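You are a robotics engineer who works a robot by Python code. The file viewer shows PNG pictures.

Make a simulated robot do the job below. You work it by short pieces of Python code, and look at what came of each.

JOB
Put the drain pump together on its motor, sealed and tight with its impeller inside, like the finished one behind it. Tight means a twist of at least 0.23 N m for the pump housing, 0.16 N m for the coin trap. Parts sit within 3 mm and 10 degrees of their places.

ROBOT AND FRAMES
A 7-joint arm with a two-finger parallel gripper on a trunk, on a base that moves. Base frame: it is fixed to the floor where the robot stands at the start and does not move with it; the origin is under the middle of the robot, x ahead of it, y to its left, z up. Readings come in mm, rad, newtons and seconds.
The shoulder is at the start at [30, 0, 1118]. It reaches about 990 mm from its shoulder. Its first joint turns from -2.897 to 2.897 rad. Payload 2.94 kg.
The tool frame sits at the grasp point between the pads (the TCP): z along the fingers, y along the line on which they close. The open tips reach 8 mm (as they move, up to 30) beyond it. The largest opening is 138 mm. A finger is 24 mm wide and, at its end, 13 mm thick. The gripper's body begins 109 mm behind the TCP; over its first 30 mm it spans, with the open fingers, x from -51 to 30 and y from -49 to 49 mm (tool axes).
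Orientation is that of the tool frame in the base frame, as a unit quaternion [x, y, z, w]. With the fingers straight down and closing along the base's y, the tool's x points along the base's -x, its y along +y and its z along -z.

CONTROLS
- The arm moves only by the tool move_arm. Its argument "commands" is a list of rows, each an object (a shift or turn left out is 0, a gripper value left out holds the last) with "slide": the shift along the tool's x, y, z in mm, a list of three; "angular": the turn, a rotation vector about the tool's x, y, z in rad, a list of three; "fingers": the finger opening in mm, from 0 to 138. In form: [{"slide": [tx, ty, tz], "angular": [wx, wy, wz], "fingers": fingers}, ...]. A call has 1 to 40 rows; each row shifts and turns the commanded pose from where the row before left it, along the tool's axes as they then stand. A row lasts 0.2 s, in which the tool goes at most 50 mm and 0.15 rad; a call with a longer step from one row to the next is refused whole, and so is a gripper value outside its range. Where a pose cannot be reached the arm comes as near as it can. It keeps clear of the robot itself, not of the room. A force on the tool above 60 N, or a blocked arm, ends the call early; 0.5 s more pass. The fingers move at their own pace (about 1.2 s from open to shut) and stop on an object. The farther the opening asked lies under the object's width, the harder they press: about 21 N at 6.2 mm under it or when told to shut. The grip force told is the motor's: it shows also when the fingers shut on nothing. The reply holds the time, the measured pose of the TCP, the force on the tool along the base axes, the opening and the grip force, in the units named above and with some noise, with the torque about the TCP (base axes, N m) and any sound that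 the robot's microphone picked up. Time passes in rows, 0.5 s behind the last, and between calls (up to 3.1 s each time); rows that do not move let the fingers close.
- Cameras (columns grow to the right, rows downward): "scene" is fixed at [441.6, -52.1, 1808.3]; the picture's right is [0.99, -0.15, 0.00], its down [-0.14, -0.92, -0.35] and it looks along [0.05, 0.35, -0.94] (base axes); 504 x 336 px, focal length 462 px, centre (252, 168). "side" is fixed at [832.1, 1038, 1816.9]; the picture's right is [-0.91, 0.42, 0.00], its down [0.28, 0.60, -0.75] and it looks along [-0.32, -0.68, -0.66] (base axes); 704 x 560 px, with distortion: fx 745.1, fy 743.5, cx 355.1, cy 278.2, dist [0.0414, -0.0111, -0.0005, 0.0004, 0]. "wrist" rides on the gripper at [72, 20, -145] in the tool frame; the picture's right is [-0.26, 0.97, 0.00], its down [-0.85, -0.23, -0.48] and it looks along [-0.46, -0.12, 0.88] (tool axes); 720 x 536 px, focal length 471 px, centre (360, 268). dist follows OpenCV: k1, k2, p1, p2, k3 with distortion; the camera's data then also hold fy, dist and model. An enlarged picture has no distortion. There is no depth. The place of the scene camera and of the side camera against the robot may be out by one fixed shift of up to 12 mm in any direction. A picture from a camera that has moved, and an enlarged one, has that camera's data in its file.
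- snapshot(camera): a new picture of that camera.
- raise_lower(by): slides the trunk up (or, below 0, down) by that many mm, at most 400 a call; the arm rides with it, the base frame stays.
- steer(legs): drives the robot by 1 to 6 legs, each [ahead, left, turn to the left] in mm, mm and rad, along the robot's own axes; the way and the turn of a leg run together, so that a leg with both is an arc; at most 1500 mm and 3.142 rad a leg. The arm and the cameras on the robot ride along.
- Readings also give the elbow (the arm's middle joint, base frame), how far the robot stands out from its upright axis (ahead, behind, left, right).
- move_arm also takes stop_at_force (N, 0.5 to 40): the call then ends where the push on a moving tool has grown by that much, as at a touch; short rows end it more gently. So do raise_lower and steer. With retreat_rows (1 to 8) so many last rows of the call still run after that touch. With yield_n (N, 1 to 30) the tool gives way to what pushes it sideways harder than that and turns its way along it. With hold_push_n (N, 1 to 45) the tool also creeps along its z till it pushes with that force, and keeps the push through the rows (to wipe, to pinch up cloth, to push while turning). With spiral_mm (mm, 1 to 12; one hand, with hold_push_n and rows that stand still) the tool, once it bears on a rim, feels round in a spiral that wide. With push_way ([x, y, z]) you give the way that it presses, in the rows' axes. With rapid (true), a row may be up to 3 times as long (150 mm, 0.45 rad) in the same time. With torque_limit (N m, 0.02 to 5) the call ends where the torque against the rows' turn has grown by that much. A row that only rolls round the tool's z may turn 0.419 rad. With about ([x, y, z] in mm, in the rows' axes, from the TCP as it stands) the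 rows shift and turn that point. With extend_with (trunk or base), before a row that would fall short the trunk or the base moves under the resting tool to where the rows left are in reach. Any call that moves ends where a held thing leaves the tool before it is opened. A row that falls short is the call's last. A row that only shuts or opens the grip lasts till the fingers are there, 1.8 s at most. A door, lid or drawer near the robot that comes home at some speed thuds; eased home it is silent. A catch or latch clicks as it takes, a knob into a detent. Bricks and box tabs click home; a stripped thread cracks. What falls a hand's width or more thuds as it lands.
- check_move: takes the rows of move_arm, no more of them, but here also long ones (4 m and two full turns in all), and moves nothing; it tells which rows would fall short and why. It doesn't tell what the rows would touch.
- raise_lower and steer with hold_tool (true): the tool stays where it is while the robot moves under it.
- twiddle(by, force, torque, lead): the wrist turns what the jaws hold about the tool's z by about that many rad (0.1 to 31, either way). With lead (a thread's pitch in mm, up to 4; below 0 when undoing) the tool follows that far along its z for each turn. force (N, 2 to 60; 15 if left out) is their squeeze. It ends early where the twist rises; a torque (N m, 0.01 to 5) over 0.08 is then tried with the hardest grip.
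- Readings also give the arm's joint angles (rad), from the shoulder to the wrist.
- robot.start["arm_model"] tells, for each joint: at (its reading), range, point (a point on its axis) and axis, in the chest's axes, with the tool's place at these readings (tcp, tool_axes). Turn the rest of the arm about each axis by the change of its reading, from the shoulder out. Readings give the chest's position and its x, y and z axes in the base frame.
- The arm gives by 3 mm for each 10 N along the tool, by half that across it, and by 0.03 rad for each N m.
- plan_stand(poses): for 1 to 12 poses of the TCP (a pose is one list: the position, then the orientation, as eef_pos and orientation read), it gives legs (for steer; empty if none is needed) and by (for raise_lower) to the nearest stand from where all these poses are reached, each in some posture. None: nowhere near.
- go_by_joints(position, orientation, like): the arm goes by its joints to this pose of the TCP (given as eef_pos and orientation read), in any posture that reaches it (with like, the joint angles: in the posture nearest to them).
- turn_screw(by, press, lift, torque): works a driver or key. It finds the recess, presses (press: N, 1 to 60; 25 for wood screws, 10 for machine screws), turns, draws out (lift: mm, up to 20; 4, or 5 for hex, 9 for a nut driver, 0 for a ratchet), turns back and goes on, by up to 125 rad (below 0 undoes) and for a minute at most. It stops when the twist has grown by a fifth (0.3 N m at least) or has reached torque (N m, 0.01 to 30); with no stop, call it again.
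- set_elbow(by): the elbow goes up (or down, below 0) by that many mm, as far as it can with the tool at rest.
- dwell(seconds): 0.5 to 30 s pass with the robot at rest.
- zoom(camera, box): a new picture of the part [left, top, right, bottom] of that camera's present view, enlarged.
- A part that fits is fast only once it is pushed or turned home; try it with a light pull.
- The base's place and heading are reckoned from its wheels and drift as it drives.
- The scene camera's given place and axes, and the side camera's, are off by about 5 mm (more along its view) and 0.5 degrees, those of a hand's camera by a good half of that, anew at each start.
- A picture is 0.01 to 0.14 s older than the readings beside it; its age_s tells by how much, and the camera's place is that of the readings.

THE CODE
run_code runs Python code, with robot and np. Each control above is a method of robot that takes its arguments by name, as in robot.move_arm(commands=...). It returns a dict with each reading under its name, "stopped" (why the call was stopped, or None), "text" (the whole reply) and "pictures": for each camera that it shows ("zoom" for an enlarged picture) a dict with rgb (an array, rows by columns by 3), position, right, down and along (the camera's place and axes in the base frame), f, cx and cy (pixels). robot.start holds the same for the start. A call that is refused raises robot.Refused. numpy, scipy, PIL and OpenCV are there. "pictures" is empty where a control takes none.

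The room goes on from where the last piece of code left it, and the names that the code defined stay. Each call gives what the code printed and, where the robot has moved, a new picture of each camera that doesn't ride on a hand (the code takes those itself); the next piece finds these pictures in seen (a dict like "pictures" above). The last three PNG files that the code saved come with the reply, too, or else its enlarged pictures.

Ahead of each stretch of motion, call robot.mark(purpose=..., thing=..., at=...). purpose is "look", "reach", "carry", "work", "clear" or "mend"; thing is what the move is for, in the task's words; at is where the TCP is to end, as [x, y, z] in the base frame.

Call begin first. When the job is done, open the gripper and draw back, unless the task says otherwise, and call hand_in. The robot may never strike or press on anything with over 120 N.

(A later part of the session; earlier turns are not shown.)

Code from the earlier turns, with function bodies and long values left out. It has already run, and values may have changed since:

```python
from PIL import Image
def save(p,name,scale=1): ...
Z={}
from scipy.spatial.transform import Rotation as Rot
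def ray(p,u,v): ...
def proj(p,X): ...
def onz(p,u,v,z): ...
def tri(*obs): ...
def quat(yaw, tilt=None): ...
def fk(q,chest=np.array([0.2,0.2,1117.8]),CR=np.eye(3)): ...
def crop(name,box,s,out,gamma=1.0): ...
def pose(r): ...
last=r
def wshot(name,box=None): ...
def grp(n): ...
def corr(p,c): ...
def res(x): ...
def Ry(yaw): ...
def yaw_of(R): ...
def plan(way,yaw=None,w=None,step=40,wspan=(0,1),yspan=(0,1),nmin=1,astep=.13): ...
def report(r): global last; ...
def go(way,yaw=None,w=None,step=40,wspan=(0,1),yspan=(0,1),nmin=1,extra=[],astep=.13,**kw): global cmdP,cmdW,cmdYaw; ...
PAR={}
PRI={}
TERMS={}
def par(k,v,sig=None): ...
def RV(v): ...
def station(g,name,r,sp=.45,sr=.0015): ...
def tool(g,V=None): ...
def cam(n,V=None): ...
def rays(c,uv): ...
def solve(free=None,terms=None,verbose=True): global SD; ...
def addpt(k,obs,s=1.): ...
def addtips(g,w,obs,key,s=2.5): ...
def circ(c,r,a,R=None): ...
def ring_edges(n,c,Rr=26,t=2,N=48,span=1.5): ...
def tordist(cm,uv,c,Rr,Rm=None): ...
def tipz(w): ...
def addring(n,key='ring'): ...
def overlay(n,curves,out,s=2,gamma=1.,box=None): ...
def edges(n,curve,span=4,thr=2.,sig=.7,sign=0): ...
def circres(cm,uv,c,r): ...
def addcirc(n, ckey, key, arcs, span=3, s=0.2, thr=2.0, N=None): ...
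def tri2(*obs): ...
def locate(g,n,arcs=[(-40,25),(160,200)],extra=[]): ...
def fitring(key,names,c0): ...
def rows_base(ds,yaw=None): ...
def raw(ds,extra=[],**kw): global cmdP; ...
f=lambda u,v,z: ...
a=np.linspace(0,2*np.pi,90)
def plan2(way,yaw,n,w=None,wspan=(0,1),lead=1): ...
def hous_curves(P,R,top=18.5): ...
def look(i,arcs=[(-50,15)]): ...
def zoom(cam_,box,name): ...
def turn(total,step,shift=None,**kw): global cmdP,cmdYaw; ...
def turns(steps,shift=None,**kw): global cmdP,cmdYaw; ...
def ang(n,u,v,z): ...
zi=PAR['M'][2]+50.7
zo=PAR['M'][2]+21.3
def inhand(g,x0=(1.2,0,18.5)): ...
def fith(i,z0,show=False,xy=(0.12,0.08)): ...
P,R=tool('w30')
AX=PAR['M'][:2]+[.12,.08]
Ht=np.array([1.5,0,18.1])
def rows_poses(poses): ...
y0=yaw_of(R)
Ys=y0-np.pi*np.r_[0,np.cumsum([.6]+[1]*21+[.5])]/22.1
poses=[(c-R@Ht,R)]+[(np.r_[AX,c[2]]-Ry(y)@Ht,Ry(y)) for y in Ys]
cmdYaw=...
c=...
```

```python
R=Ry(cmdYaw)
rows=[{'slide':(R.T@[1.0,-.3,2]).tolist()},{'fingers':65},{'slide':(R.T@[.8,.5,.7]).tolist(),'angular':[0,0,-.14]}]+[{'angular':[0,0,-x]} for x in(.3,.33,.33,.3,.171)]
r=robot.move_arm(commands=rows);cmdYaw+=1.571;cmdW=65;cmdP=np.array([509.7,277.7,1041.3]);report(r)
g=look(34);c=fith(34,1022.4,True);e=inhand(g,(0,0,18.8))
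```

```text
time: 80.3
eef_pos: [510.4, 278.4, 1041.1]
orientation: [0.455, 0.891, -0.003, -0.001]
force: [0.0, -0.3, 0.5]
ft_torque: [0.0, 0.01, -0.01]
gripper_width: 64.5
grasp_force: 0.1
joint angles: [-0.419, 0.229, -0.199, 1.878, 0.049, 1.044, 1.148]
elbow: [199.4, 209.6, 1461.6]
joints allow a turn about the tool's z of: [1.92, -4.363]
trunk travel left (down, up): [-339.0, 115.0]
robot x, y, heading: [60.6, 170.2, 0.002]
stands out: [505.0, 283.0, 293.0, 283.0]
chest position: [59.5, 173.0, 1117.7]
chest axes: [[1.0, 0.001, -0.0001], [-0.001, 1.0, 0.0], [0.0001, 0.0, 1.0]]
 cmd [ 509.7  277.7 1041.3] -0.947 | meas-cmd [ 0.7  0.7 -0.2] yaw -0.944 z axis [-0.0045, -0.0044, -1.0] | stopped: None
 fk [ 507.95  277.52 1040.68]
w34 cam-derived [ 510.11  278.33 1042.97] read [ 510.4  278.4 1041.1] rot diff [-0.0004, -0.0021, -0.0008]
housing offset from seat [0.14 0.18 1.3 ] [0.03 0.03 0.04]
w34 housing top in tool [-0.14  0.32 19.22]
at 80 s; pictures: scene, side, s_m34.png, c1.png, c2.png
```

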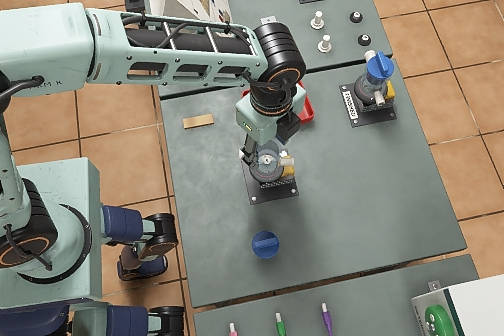

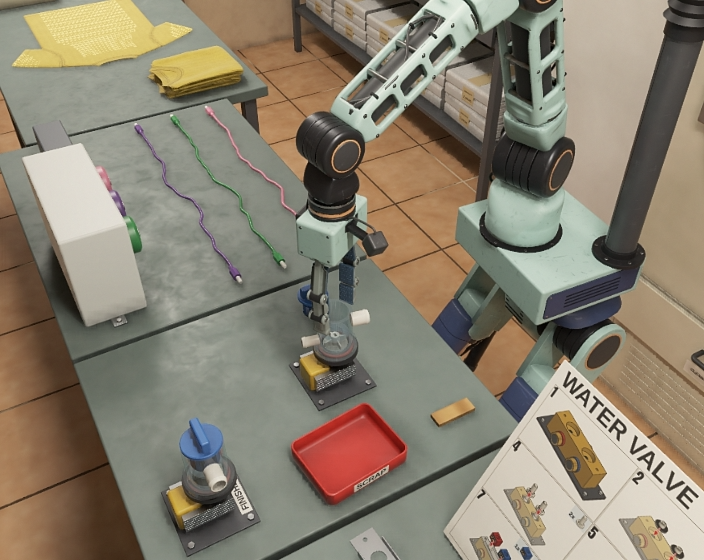

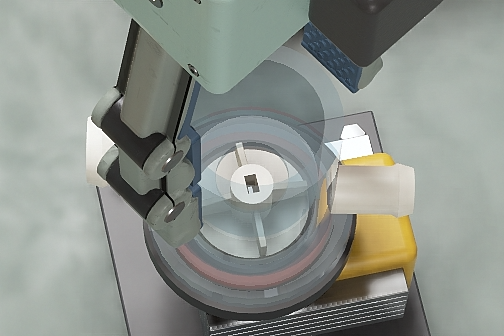

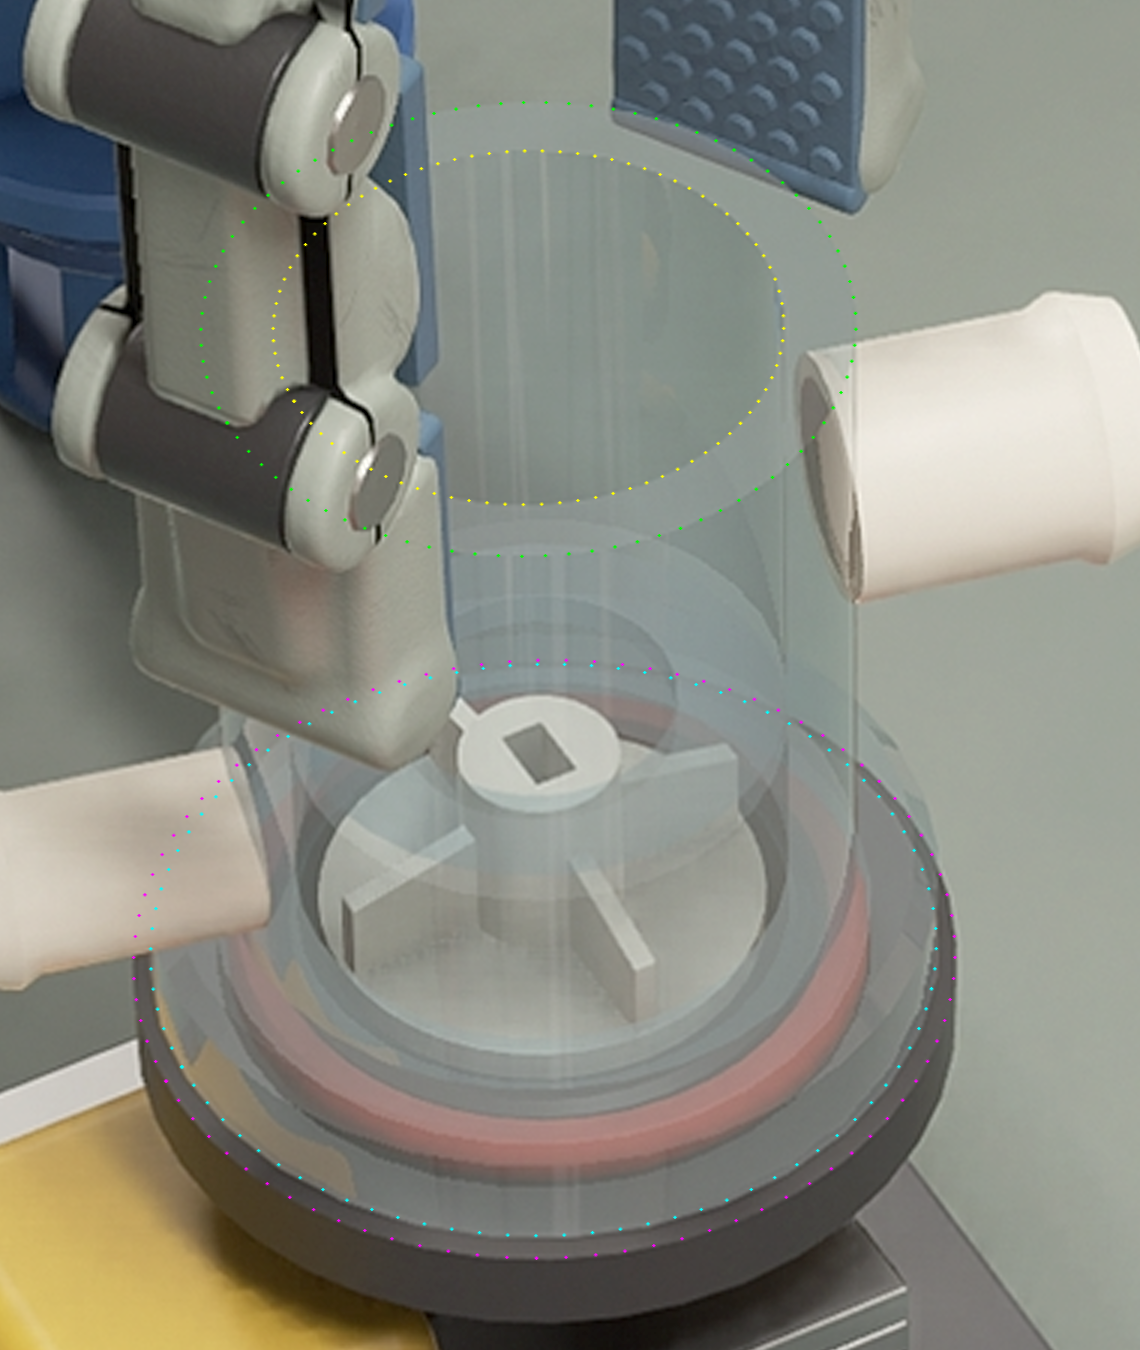

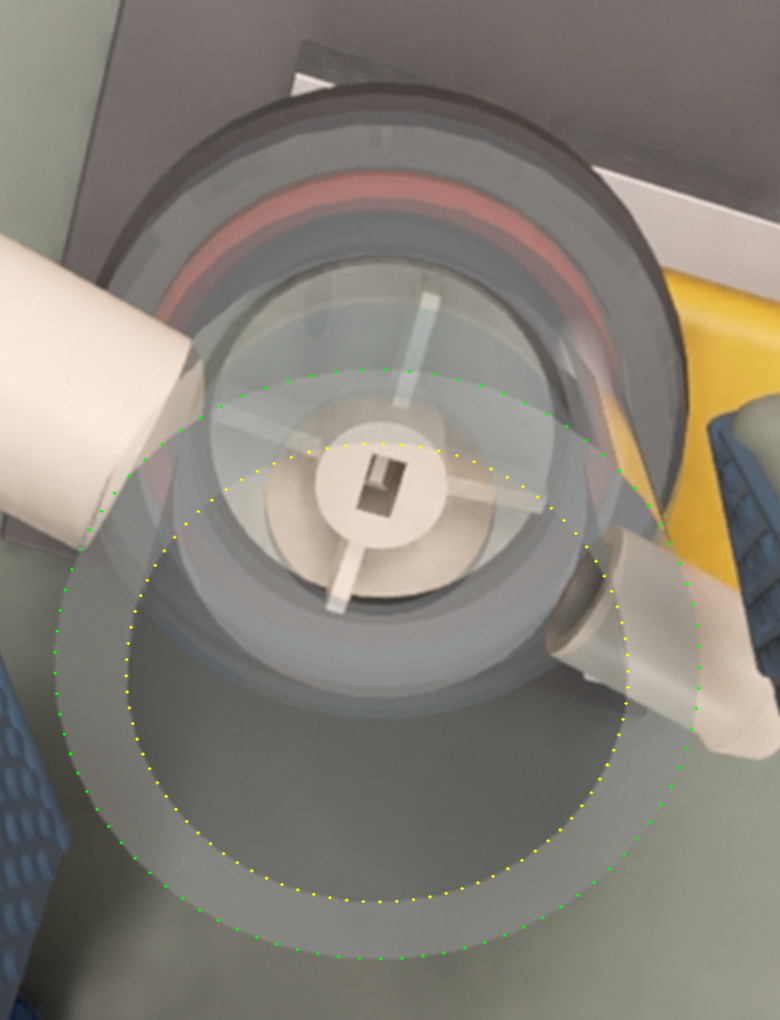

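```python
r=robot.move_arm(commands=[{'slide':[0,.3,3],'fingers':59},{'fingers':0}]);cmdW=0;print(r['gripper_width'],r['grasp_force'],r['force'],r['ft_torque'])
r=turns([.08]+[.15]*6+[.1,.06,.04],hold_push_n=4,torque_limit=.2)
g=look(35);c=fith(35,1021.4,True)
def creep(target,step,nmax):
    global cmdYaw,last
    for i in range(nmax):
        r=robot.move_arm(commands=[{'angular':[0,0,step]}]);cmdYaw-=step;last=r
        print(i,round(cmdYaw,3),round(yaw_of(pose(r)[1]),3),r['joint angles'][6],'T',r['ft_torque'],'F',r['force'],r['gripper_width'],r['grasp_force'],[l for l in r['text'].split('\n') if 'sound' in l or 'hear' in l or 'crack' in l],r['stopped'])
        if r['ft_torque'][2]>=target or r['stopped']: break
if not r['stopped']:
    creep(.15,.03,7)
    g=look(36);c=fith(36,1021.2,True)
    Image.fromarray(np.hstack([Z['w35_h']['rgb'],Z['w36_h']['rgb']])).save('c2.png')
```

```text
53.0 21.0 [-0.1, -0.2, -0.7] [0.12, -0.24, 0.06]
time: 84.1
eef_pos: [510.6, 278.7, 1039.1]
orientation: [0.875, 0.485, -0.003, 0.0]
force: [0.1, -1.1, 5.9]
ft_torque: [-0.07, 0.06, 0.02]
gripper_width: 53.0
grasp_force: 20.7
joint angles: [-0.548, 0.246, -0.349, 1.88, 0.094, 1.037, 2.292]
elbow: [197.2, 226.2, 1460.6]
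joints allow a turn about the tool's z of: [0.698, -6.283]
trunk travel left (down, up): [-339.0, 115.0]
robot x, y, heading: [60.6, 170.2, 0.002]
stands out: [528.0, 283.0, 293.0, 283.0]
chest position: [59.1, 172.9, 1117.7]
chest axes: [[1.0, 0.001, 0.0004], [-0.001, 1.0, 0.0], [-0.0004, 0.0, 1.0]]
 cmd [ 510.6  278.7 1039.1] -2.127 | meas-cmd [0. 0. 0.] yaw -2.129 z axis [-0.0052, -0.0029, -1.0] | stopped: None
 fk [ 508.62  277.91 1036.73]
w35 cam-derived [ 509.63  279.34 1037.2 ] read [ 510.6  278.7 1039.1] rot diff [-0.0015, -0.0003, -0.0006]
housing offset from seat [0.13 0.13 0.14] [0.03 0.03 0.03]
0 -2.157 -2.158 2.318 T [-0.01, 0.16, 0.02] F [-0.1, -0.7, 3.7] 53.0 20.9 [] None
1 -2.187 -2.186 2.344 T [-0.06, -0.02, -0.08] F [0.2, 0.3, 2.5] 53.0 20.9 [] None
2 -2.217 -2.217 2.377 T [-0.03, 0.14, 0.07] F [0.3, 0.2, 2.7] 53.0 21.5 [] None
3 -2.247 -2.244 2.4 T [0.01, -0.01, 0.07] F [-1.2, 0.8, 3.1] 53.0 20.9 [] None
4 -2.277 -2.259 2.416 T [0.02, -0.02, 0.63] F [0.2, -0.3, 2.8] 53.0 20.6 [] None
w36 cam-derived [ 508.8   279.46 1037.92] read [ 510.5  278.5 1038.8] rot diff [-0.0001, -0.0028, 0.0003]
housing offset from seat [0.16 0.14 0.04] [0.03 0.03 0.03]
at 86 s; pictures: scene, side, s_m36.png, c1.png, c2.png
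```

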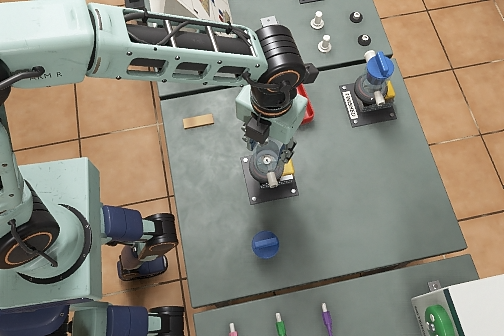

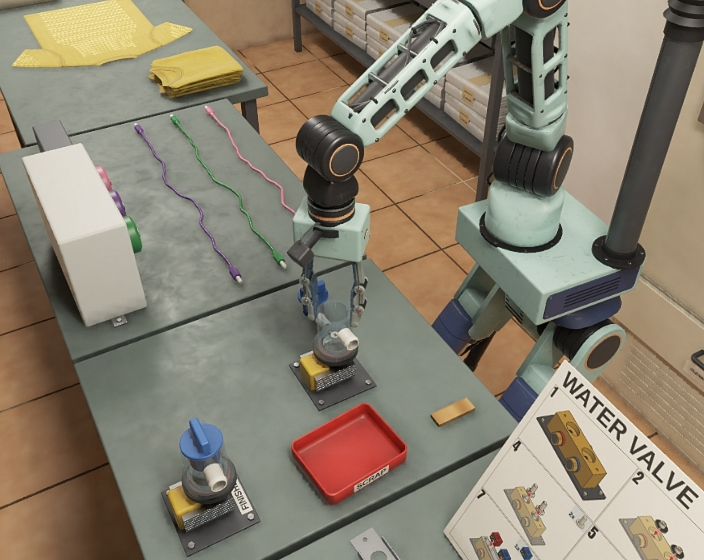

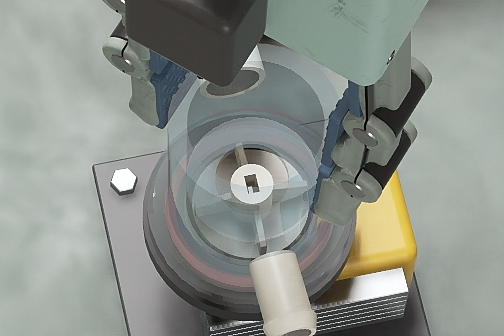

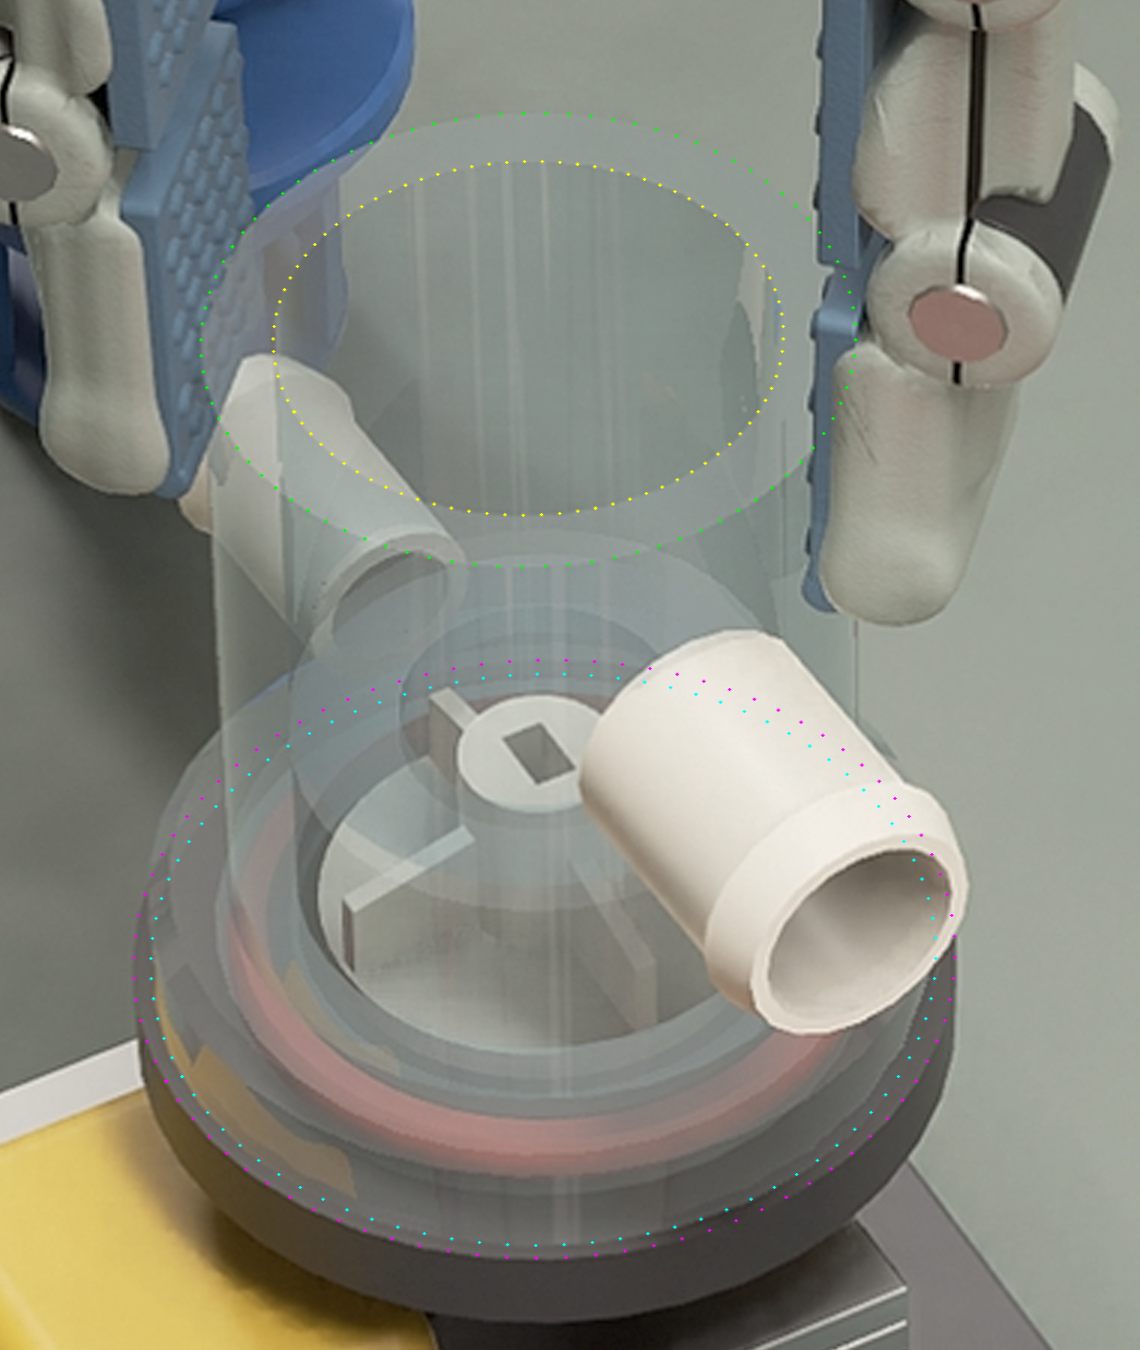

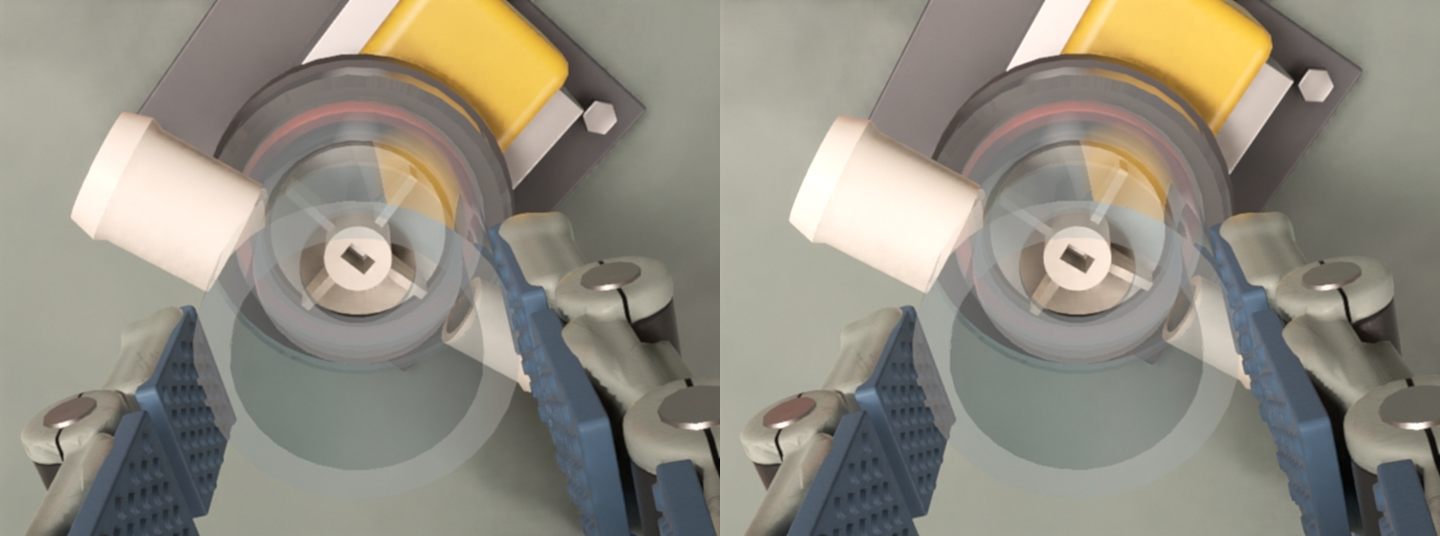

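```python
print(last['text'])
print('inlet',ang('d_m36',170+859/3,110+934/3,zi))
par('T',PAR['trap']-[0,0,20.5]);par('tl',[0,26.85],[.001,1]);par('tlb',[-4.5,26.85]);par('tb',[-42,19])
TERMS['eqT']=lambda V:(V['tl'][1:]-V['tlb'][1:])/.02
tt=['tl@d_trap','tl@w_trap','tl@s_trap','tlb@d_trap','tlb@w_trap','tb@d_trap','eqT']
for sp in(6,3,2):
    addcirc('d_trap','T','tl',[(88,125),(235,272)],span=sp);addcirc('w_trap','T','tl',[(95,160),(230,270)],span=sp);addcirc('s_trap','T','tl',[(90,270)],span=min(sp,3))
    addcirc('d_trap','T','tlb',[(-80,-40),(40,80)],span=sp);addcirc('w_trap','T','tlb',[(-70,-45),(45,70)],span=sp);addcirc('d_trap','T','tb',[(-85,85)],span=sp)
    solve(['T','tl','tlb','tb'],tt,verbose=sp==2)
for k in('T','tl','tlb','tb','trap'): print(k,PAR[k])
Tc=PAR['T']
def box(c,L,W,th):
    t=np.linspace(-1,1,15);u=np.array([np.cos(th),np.sin(th),0]);v=np.array([-u[1],u[0],0])
    return np.vstack([c+np.outer(t,u)*L/2+s*v*W/2 for s in(1,-1)]+[c+np.outer(t[::3],v)*W/2+s*u*L/2 for s in(1,-1)])
h=[onz(cam('s_trap'),u,v,939) for u,v in[(190,155),(314,125)]];th=np.arctan2(*(h[1]-h[0])[1::-1]);print(np.degrees(th))
cv=[circ(Tc,PAR['tl'][1],a),circ(Tc+[0,0,PAR['tlb'][0]],PAR['tl'][1],a),circ(Tc+[0,0,PAR['tb'][0]],PAR['tb'][1],a),box(Tc+[0,0,20],44,12,th)]
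overlay('d_trap',cv,'c1.png',3,.6,box=(220,120,490,430));overlay('s_trap',cv,'c2.png',4,box=(150,70,360,280))
```

```text
time: 86.3
eef_pos: [510.5, 278.5, 1038.8]
orientation: [0.904, 0.427, -0.004, 0.0]
force: [0.2, -0.3, 2.8]
ft_torque: [0.02, -0.02, 0.63]
gripper_width: 53.0
grasp_force: 20.6
joint angles: [-0.564, 0.246, -0.367, 1.881, 0.099, 1.037, 2.416]
elbow: [195.2, 226.5, 1460.7]
joints allow a turn about the tool's z of: [1.396, -5.585]
trunk travel left (down, up): [-339.0, 115.0]
robot x, y, heading: [60.6, 170.2, 0.002]
stands out: [534.0, 283.0, 293.0, 283.0]
chest position: [59.3, 172.9, 1117.7]
chest axes: [[1.0, 0.0011, 0.0002], [-0.0011, 1.0, 0.0001], [-0.0002, -0.0001, 1.0]]
inlet (95.9, 53.7)
cost 35.01240636518795 {'tl@d_trap': 1.7, 'tl@w_trap': 0.5, 'tl@s_trap': 1.3, 'tlb@d_trap': 0.9, 'tlb@w_trap': 1.1, 'tb@d_trap': 1.2, 'eqT': 0.2}
T [484.79 123.98 919.96]
tl [-0.   26.66]
tlb [-4.56 26.67]
tb [-41.96  18.4 ]
trap [484.41 124.21 940.39]
5.644468807069319
at 86 s; pictures: c1.png, c2.png
```

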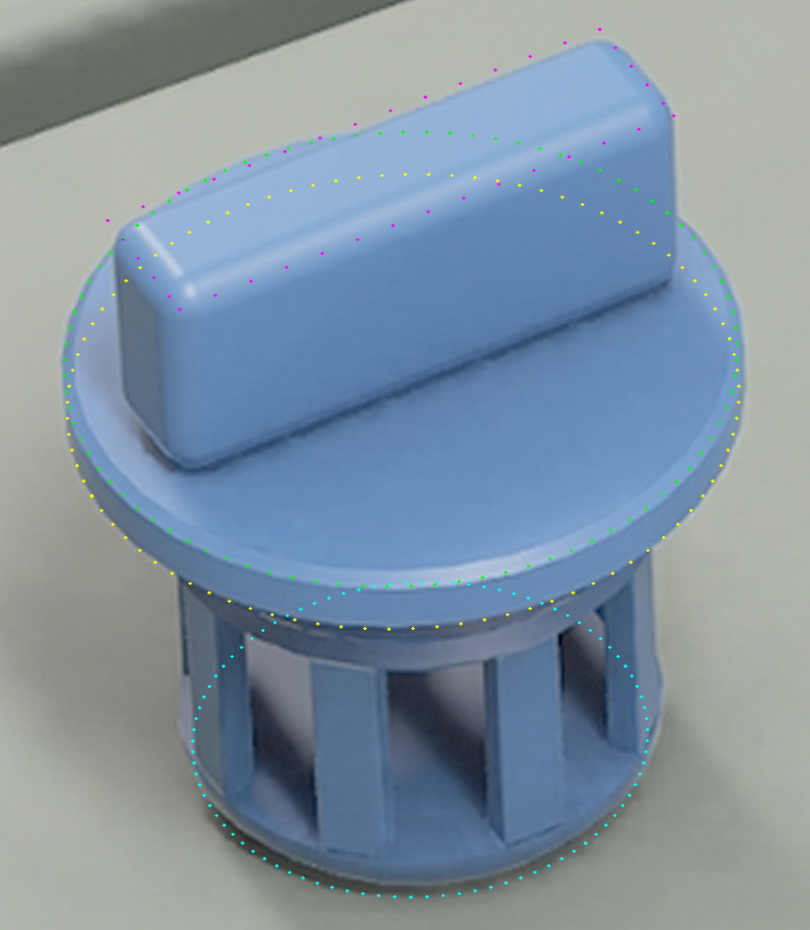

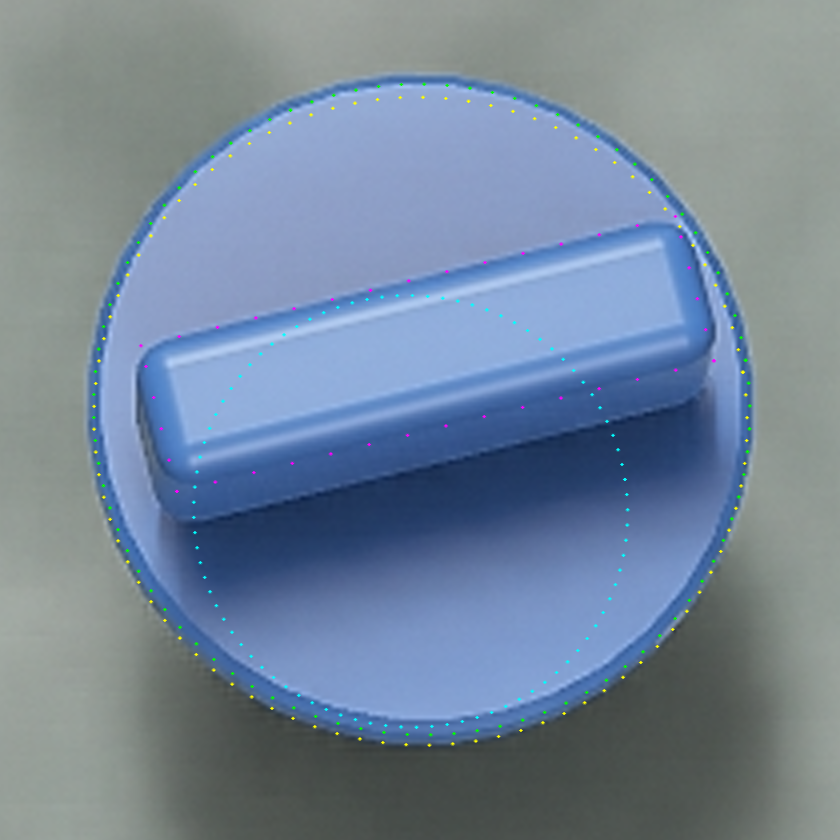

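```python
robot.mark(purpose='clear',thing='pump housing',at=[510,278,1060])
r=robot.move_arm(commands=[{'slide':[0,0,-1.2],'angular':[0,0,-.015],'fingers':66},{}]);print(r['gripper_width'],r['ft_torque'],r['force']);last=r
if r['gripper_width']<60:
    r=robot.move_arm(commands=[{'fingers':66}]);print(r['gripper_width']);last=r
cmdW=66;cmdP=np.array([510.0,278.3,1038.3]);cmdYaw=yaw_of(pose(r)[1]);print(cmdYaw,pose(r)[0])
T=np.array([484.8,124.0,978]);yt=np.radians(5.6)
rows=plan2([[510,277,1060],[499,200,1064],[486,131,1015],T],yt,20,w=28,wspan=(.25,.8),lead=2)
# level the tool on the way
Rm=pose(r)[1];fix=Rot.from_matrix(Rm.T@Ry(cmdYaw)).as_rotvec();print(fix.round(4).tolist());rows[1]['angular']=[float(fix[0]*.7),float(fix[1]*.7),0]
print(robot.check_move(commands=rows)['text'])
robot.mark(purpose='reach',thing='coin trap',at=[484.8,124,953.6])
r=robot.move_arm(commands=rows);cmdP=T.copy();cmdYaw=yt;cmdW=28;report(r)
g=look(37);c=fith(37,1021.2,True)
for sp in(8,4,2):
    addcirc('w37_h','T','tl',[(60,100),(-60,-20)],span=sp);solve(['st_w37'],['tl@w37_h'],verbose=False)
P,R=tool(g);print(P,R.T@(Tc-P),Tc-P);overlay('w37_h',cv,'c2.png',2,box=(130,60,600,520))
```

```text
65.3 [-0.01, 0.01, 0.02] [0.2, 0.4, -0.7]
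-2.2590203392554384 [ 509.7  276.8 1038.3]
max turn 0.1394531820927294 max step 15.752829241840987
[-0.0034, 0.0072, -0.0]
every row is in reach
time: 91.4
eef_pos: [483.8, 123.0, 978.6]
orientation: [-0.049, 0.999, -0.002, 0.002]
force: [0.3, -0.6, -0.1]
ft_torque: [0.02, 0.05, -0.05]
gripper_width: 29.1
grasp_force: 0.0
joint angles: [-0.087, 0.234, -0.236, 2.086, 0.072, 0.826, -0.286]
elbow: [206.1, 173.0, 1460.4]
joints allow a turn about the tool's z of: [4.189, -2.793]
trunk travel left (down, up): [-339.0, 115.0]
robot x, y, heading: [60.6, 170.2, 0.002]
stands out: [476.0, 283.0, 293.0, 283.0]
chest position: [59.4, 172.9, 1117.7]
chest axes: [[1.0, 0.0011, 0.0], [-0.0011, 1.0, 0.0001], [0.0, -0.0001, 1.0]]
 cmd [484.8 124.  978. ] 0.098 | meas-cmd [-1.  -1.   0.6] yaw 0.098 z axis [0.0042, -0.0038, -1.0] | stopped: None
 fk [482.75 123.57 976.81]
w37 cam-derived [484.6  123.84 976.31] read [483.8 123.  978.6] rot diff [-0.0002, 0.0007, -0.0005]
housing offset from seat [0.14 0.15 0.04] [0.03 0.03 0.03]
[484.98 123.05 977.51] [ 0.32  1.2  57.54] [ -0.19   0.93 -57.55]
at 91 s; pictures: scene, side, s_m37.png, c1.png, c2.png
```

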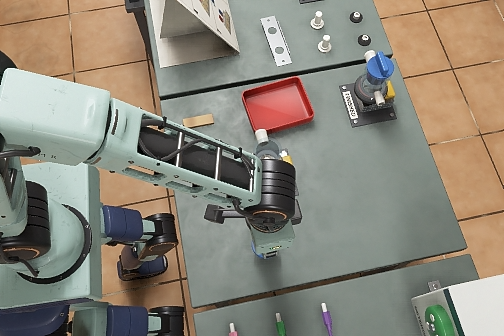

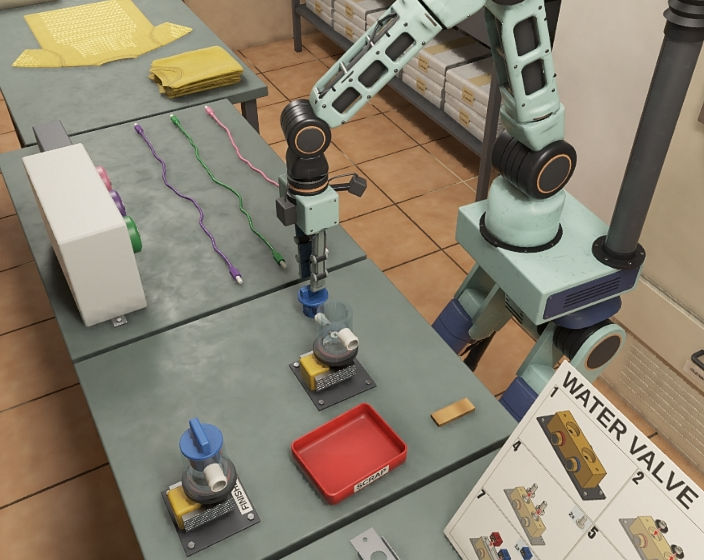

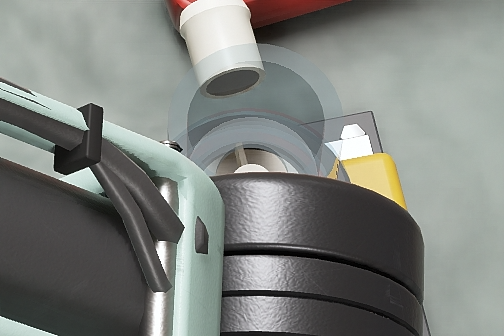

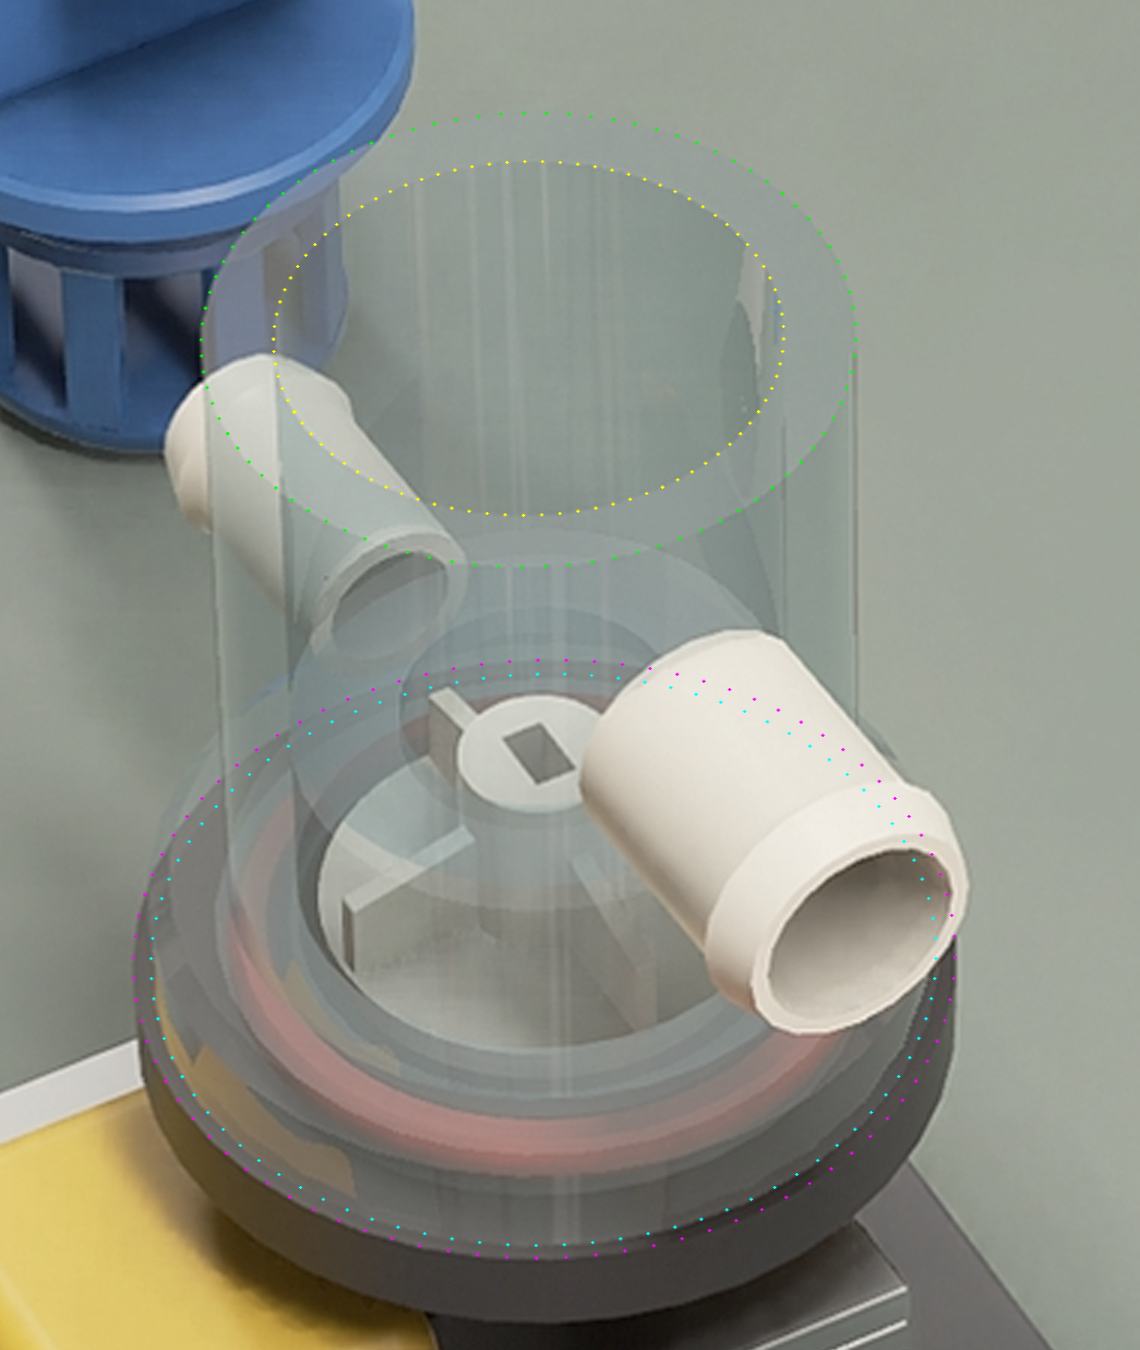

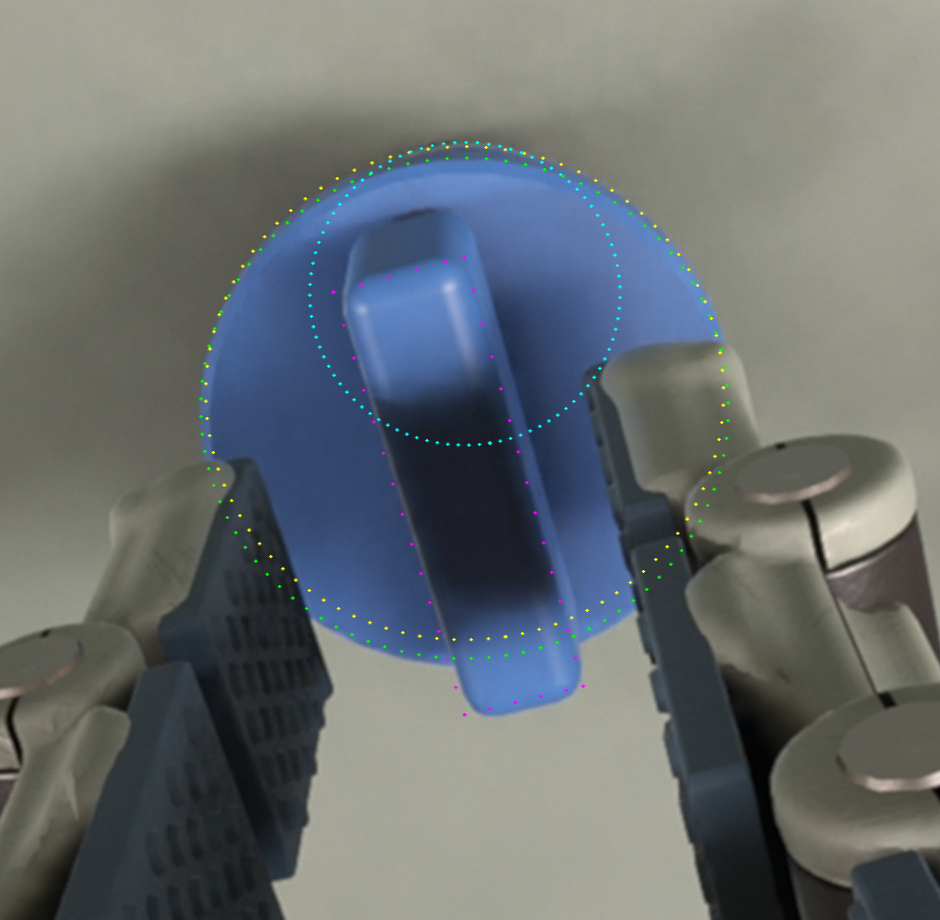

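```python
def trapfit(names,c0,arcs,show=None,zprior=None):
    # c = centre of the lid's underside
    par('Q',c0,None if zprior is None else [50,50,zprior]);par('Qt',[4.0,27.25]);par('Qb',[0,27.25])
    for sp in(5,3,2,1.5):
        tt=[]
        for n,(far,near) in zip(names,arcs):
            for key,ar in(('Qt',far),('Qb',near)):
                if not ar: continue
                cc=PAR['Q']+[0,0,PAR[key][0]];e=cam(n)['position']-cc;a0=np.arctan2(e[1],e[0])
                im=Z[n]['rgb'].astype(float);bl=(im[...,2]-im[...,0])/(im.sum(2)+30)*400;keep=Z[n]['rgb'];Z[n]['rgb']=np.dstack([bl]*3)
                E=np.vstack([edges(n,circ(cc,27.25,a0+np.radians(np.linspace(x,y,max(4,int((y-x)/5))))),sp,4.) for x,y in ar]);Z[n]['rgb']=keep
                TERMS[key+'@'+n]=lambda V,n=n,E=E,key=key:circres(cam(n,V),E,V['Q']+[0,0,V[key][0]],V[key][1])/.2
                tt.append(key+'@'+n)
        solve(['Q'],tt,verbose=sp==1.5)
    for t in tt: TERMS.pop(t)
    c=PAR.pop('Q');PAR.pop('Qt');PAR.pop('Qb');PRI.pop('Q',None);return c
P,R=tool('w37');q=trapfit(['w37_h'],Tc+[.6,0,-4.4],[([(-100,-78),(150,205)],[(-55,55)])],zprior=.3);print(q,q-P)
tgt=np.r_[q[:2],953.4];R1=Ry(yt);Rm=Rot.from_matrix([R,R1]).mean(weights=[.3,.7]).as_matrix()
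poses=[(P,R)]+[(np.r_[tgt[:2],z],Rm) for z in(973,965,957.5,953.4)]
rows=rows_poses(poses);rows[1]['fingers']=24;rows[2]['fingers']=20
r=robot.move_arm(commands=rows);cmdP=tgt;cmdW=20;report(r)
wshot('w38_h',[200,80,520,318]);station('w38','w38_h',r)
P,R=tool('w38');q=trapfit(['w38_h'],q,[([(-100,-78),(163,197)],[(-55,55)])],zprior=.3);print(q,q-P,R.T@(q-P))
overlay('w38_h',[circ(q,27.25,a),circ(q+[0,0,4],27.25,a),box(q+[0,0,24],44,12,th)],'c2.png',2,box=(130,60,600,520))
```

```text
cost 3.9664480841955356 {'Qt@w37_h': 0.7, 'Qb@w37_h': 0.4}
[485.76 124.21 915.04] [  0.78   1.16 -62.47]
time: 92.5
eef_pos: [485.2, 123.7, 953.1]
orientation: [-0.049, 0.999, -0.002, 0.002]
force: [-0.9, 0.2, -0.7]
ft_torque: [0.0, 0.01, 0.03]
gripper_width: 20.0
grasp_force: 0.0
joint angles: [-0.079, 0.283, -0.227, 2.11, 0.089, 0.754, -0.3]
elbow: [221.3, 177.6, 1452.5]
joints allow a turn about the tool's z of: [4.189, -3.84]
trunk travel left (down, up): [-339.0, 115.0]
robot x, y, heading: [60.6, 170.2, 0.002]
stands out: [476.0, 283.0, 293.0, 283.0]
chest position: [59.4, 172.9, 1117.7]
chest axes: [[1.0, 0.001, 0.0], [-0.001, 1.0, 0.0], [0.0, 0.0, 1.0]]
 cmd [485.76 124.21 953.4 ] 0.098 | meas-cmd [-0.56 -0.51 -0.3 ] yaw 0.098 z axis [0.0042, -0.0038, -1.0] | stopped: None
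 fk [483.32 124.18 951.1 ]
w38 cam-derived [485.23 123.93 951.84] read [485.2 123.7 953.1] rot diff [-0.0, 0.0018, -0.0009]
cost 0.8445432084429232 {'Qt@w38_h': 0.4, 'Qb@w38_h': 0.2}
[485.69 124.71 915.02] [  0.47   0.89 -37.45] [-0.45  0.99 37.45]
at 93 s; pictures: scene, side, w38_h.png, c2.png
```

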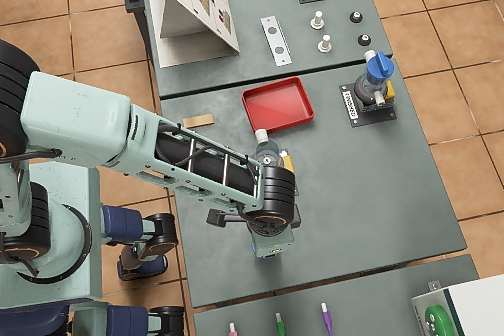

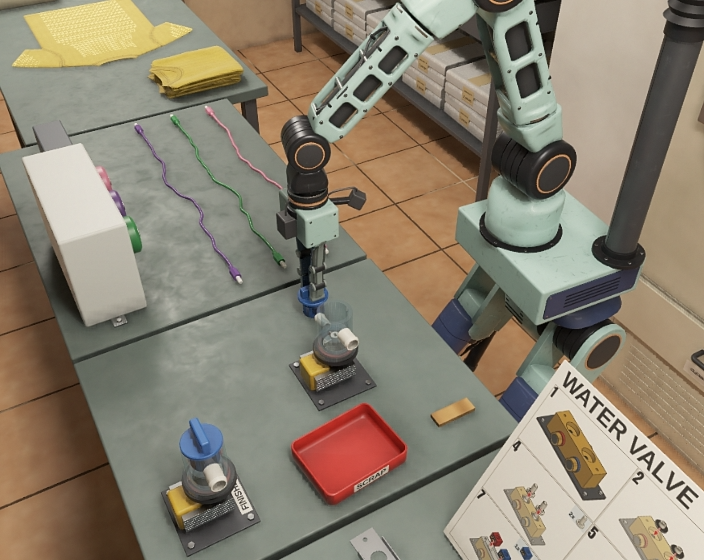

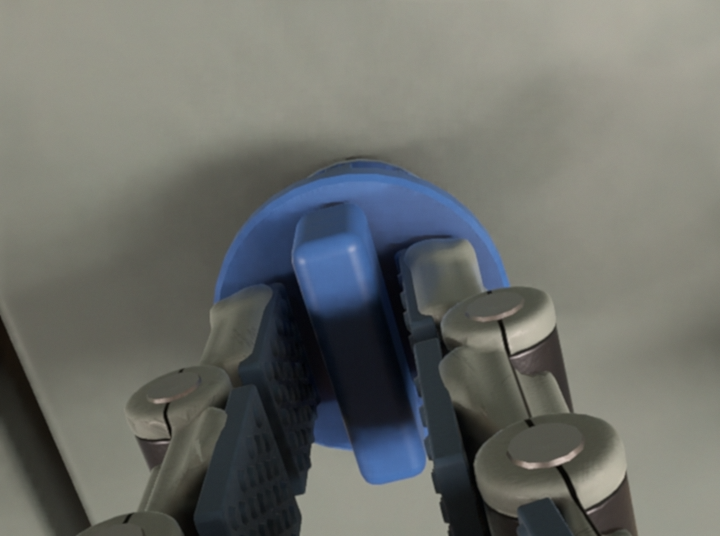

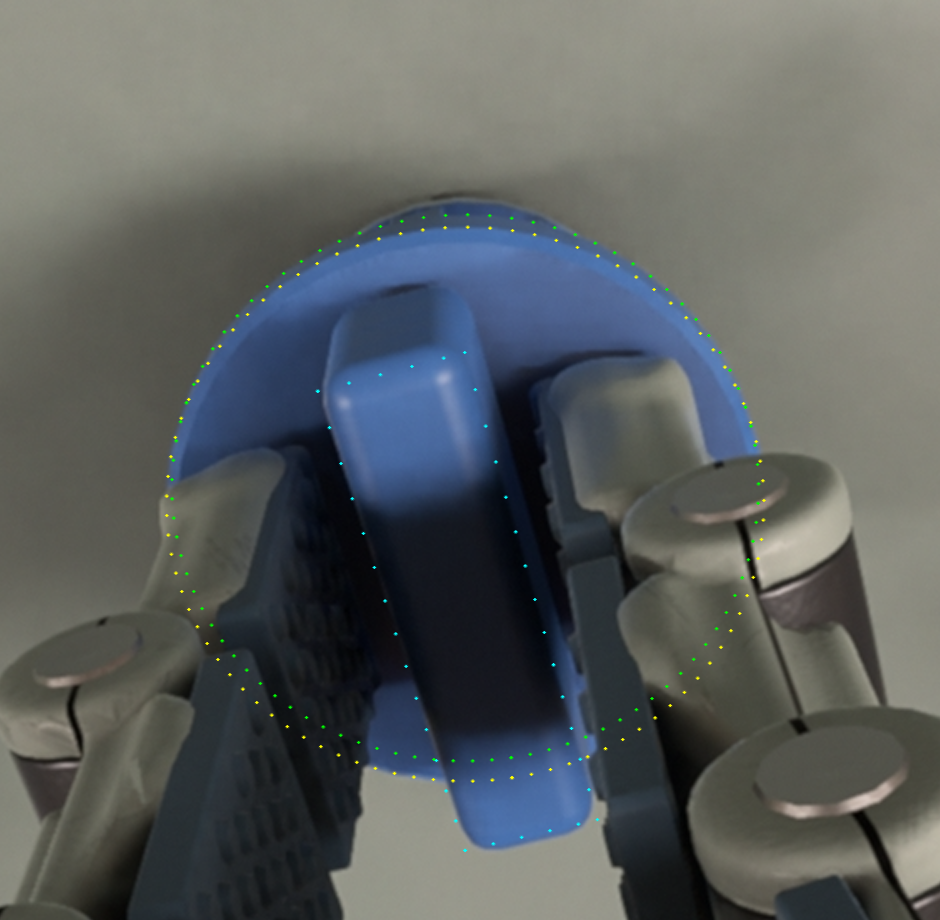

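```python
r=robot.move_arm(commands=[{'slide':[-.4,.8,0],'fingers':16},{'fingers':0},{}]);cmdW=0;cmdP=np.array([485.6,124.6,952.6]);report(r)
if 8<r['gripper_width']<13.5:
    T=np.array([509.7,277.7,1102]);yt2=np.radians(113)
    rows=plan2([[486,126,990],[492,168,1085],[503,238,1119],T],yt2,17)
    print(robot.check_move(commands=rows)['text'])
    robot.mark(purpose='carry',thing='coin trap',at=[509.7,277.7,1061])
    r=robot.move_arm(commands=rows);cmdP=T.copy();cmdYaw=yt2;report(r)
    def look2(i):
        g='w%d'%i
        wshot(g+'_h',[200,80,520,318]);station(g,g+'_h',last);zoom('side',[277,258,394,351],'d_t%d'%i);zoom('scene',[227,118,311,174],'s_t%d'%i);return g
    g=look2(39);P,R=tool(g);Qt=np.array([0,0,36.7]);HT=PAR['M']+[.14,.14,75.04]
    def trap_curves(c,R=np.diag([1,1,-1.])): return [circ(c,27.25,a,R),circ(c-4*R[:,2],27.25,a,R),circ(c+36.5*R[:,2],19.6,a,R),circ(HT,27.48,a),circ(HT,21.42,a)]
    cv=trap_curves(P+R@Qt,R);print(P+R@[0,0,74.6]-HT)
    overlay(g+'_h',cv,'c1.png',2,box=(130,20,600,520));overlay('d_t39',cv,'c2.png',3,.7,box=(190,60,510,460));overlay('s_t39',cv,'c3.png',4,box=(120,20,380,320))
```

```text
time: 93.7
eef_pos: [485.0, 125.1, 952.7]
orientation: [-0.049, 0.999, -0.002, 0.002]
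force: [-0.1, -0.9, 0.2]
mean force: [0.13, -0.14, -0.14]
ft_torque: [-0.01, 0.0, 0.04]
gripper_width: 11.9
grasp_force: 20.1
joint angles: [-0.08, 0.283, -0.227, 2.11, 0.087, 0.754, -0.298]
elbow: [221.3, 177.6, 1452.5]
joints allow a turn about the tool's z of: [4.189, -3.84]
trunk travel left (down, up): [-339.0, 115.0]
robot x, y, heading: [60.6, 170.2, 0.002]
stands out: [476.0, 283.0, 293.0, 283.0]
chest position: [59.4, 173.0, 1117.7]
chest axes: [[1.0, 0.001, 0.0], [-0.001, 1.0, 0.0], [0.0, 0.0, 1.0]]
 cmd [485.6 124.6 952.6] 0.098 | meas-cmd [-0.6  0.5  0.1] yaw 0.098 z axis [0.0042, -0.0038, -1.0] | stopped: None
 fk [483.29 124.31 951.1 ]
max turn 0.1258042695732826 max step 18.649903371003116
every row is in reach
time: 97.6
eef_pos: [510.0, 279.5, 1102.8]
orientation: [0.833, -0.553, -0.003, -0.002]
force: [0.5, -0.4, -0.1]
ft_torque: [0.0, 0.0, -0.02]
gripper_width: 11.9
grasp_force: 21.0
joint angles: [-0.173, 0.166, 0.08, 1.773, -0.007, 1.203, -1.714]
elbow: [180.9, 191.0, 1467.6]
joints allow a turn about the tool's z of: [4.712, -1.222]
trunk travel left (down, up): [-339.0, 115.0]
robot x, y, heading: [60.6, 170.2, 0.002]
stands out: [504.0, 283.0, 293.0, 283.0]
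chest position: [59.4, 172.9, 1117.7]
chest axes: [[1.0, 0.001, 0.0], [-0.001, 1.0, 0.0001], [0.0, -0.0001, 1.0]]
 cmd [ 509.7  277.7 1102. ] 1.972 | meas-cmd [0.3 1.8 0.8] yaw 1.969 z axis [-0.0028, 0.0067, -1.0] | stopped: None
 fk [ 508.13  279.56 1101.15]
w39 cam-derived [ 510.33  279.18 1102.74] read [ 510.   279.5 1102.8] rot diff [-0.0008, -0.0022, -0.0018]
[0.28 2.04 6.93]
at 98 s; pictures: scene, side, c1.png, c2.png, c3.png
```

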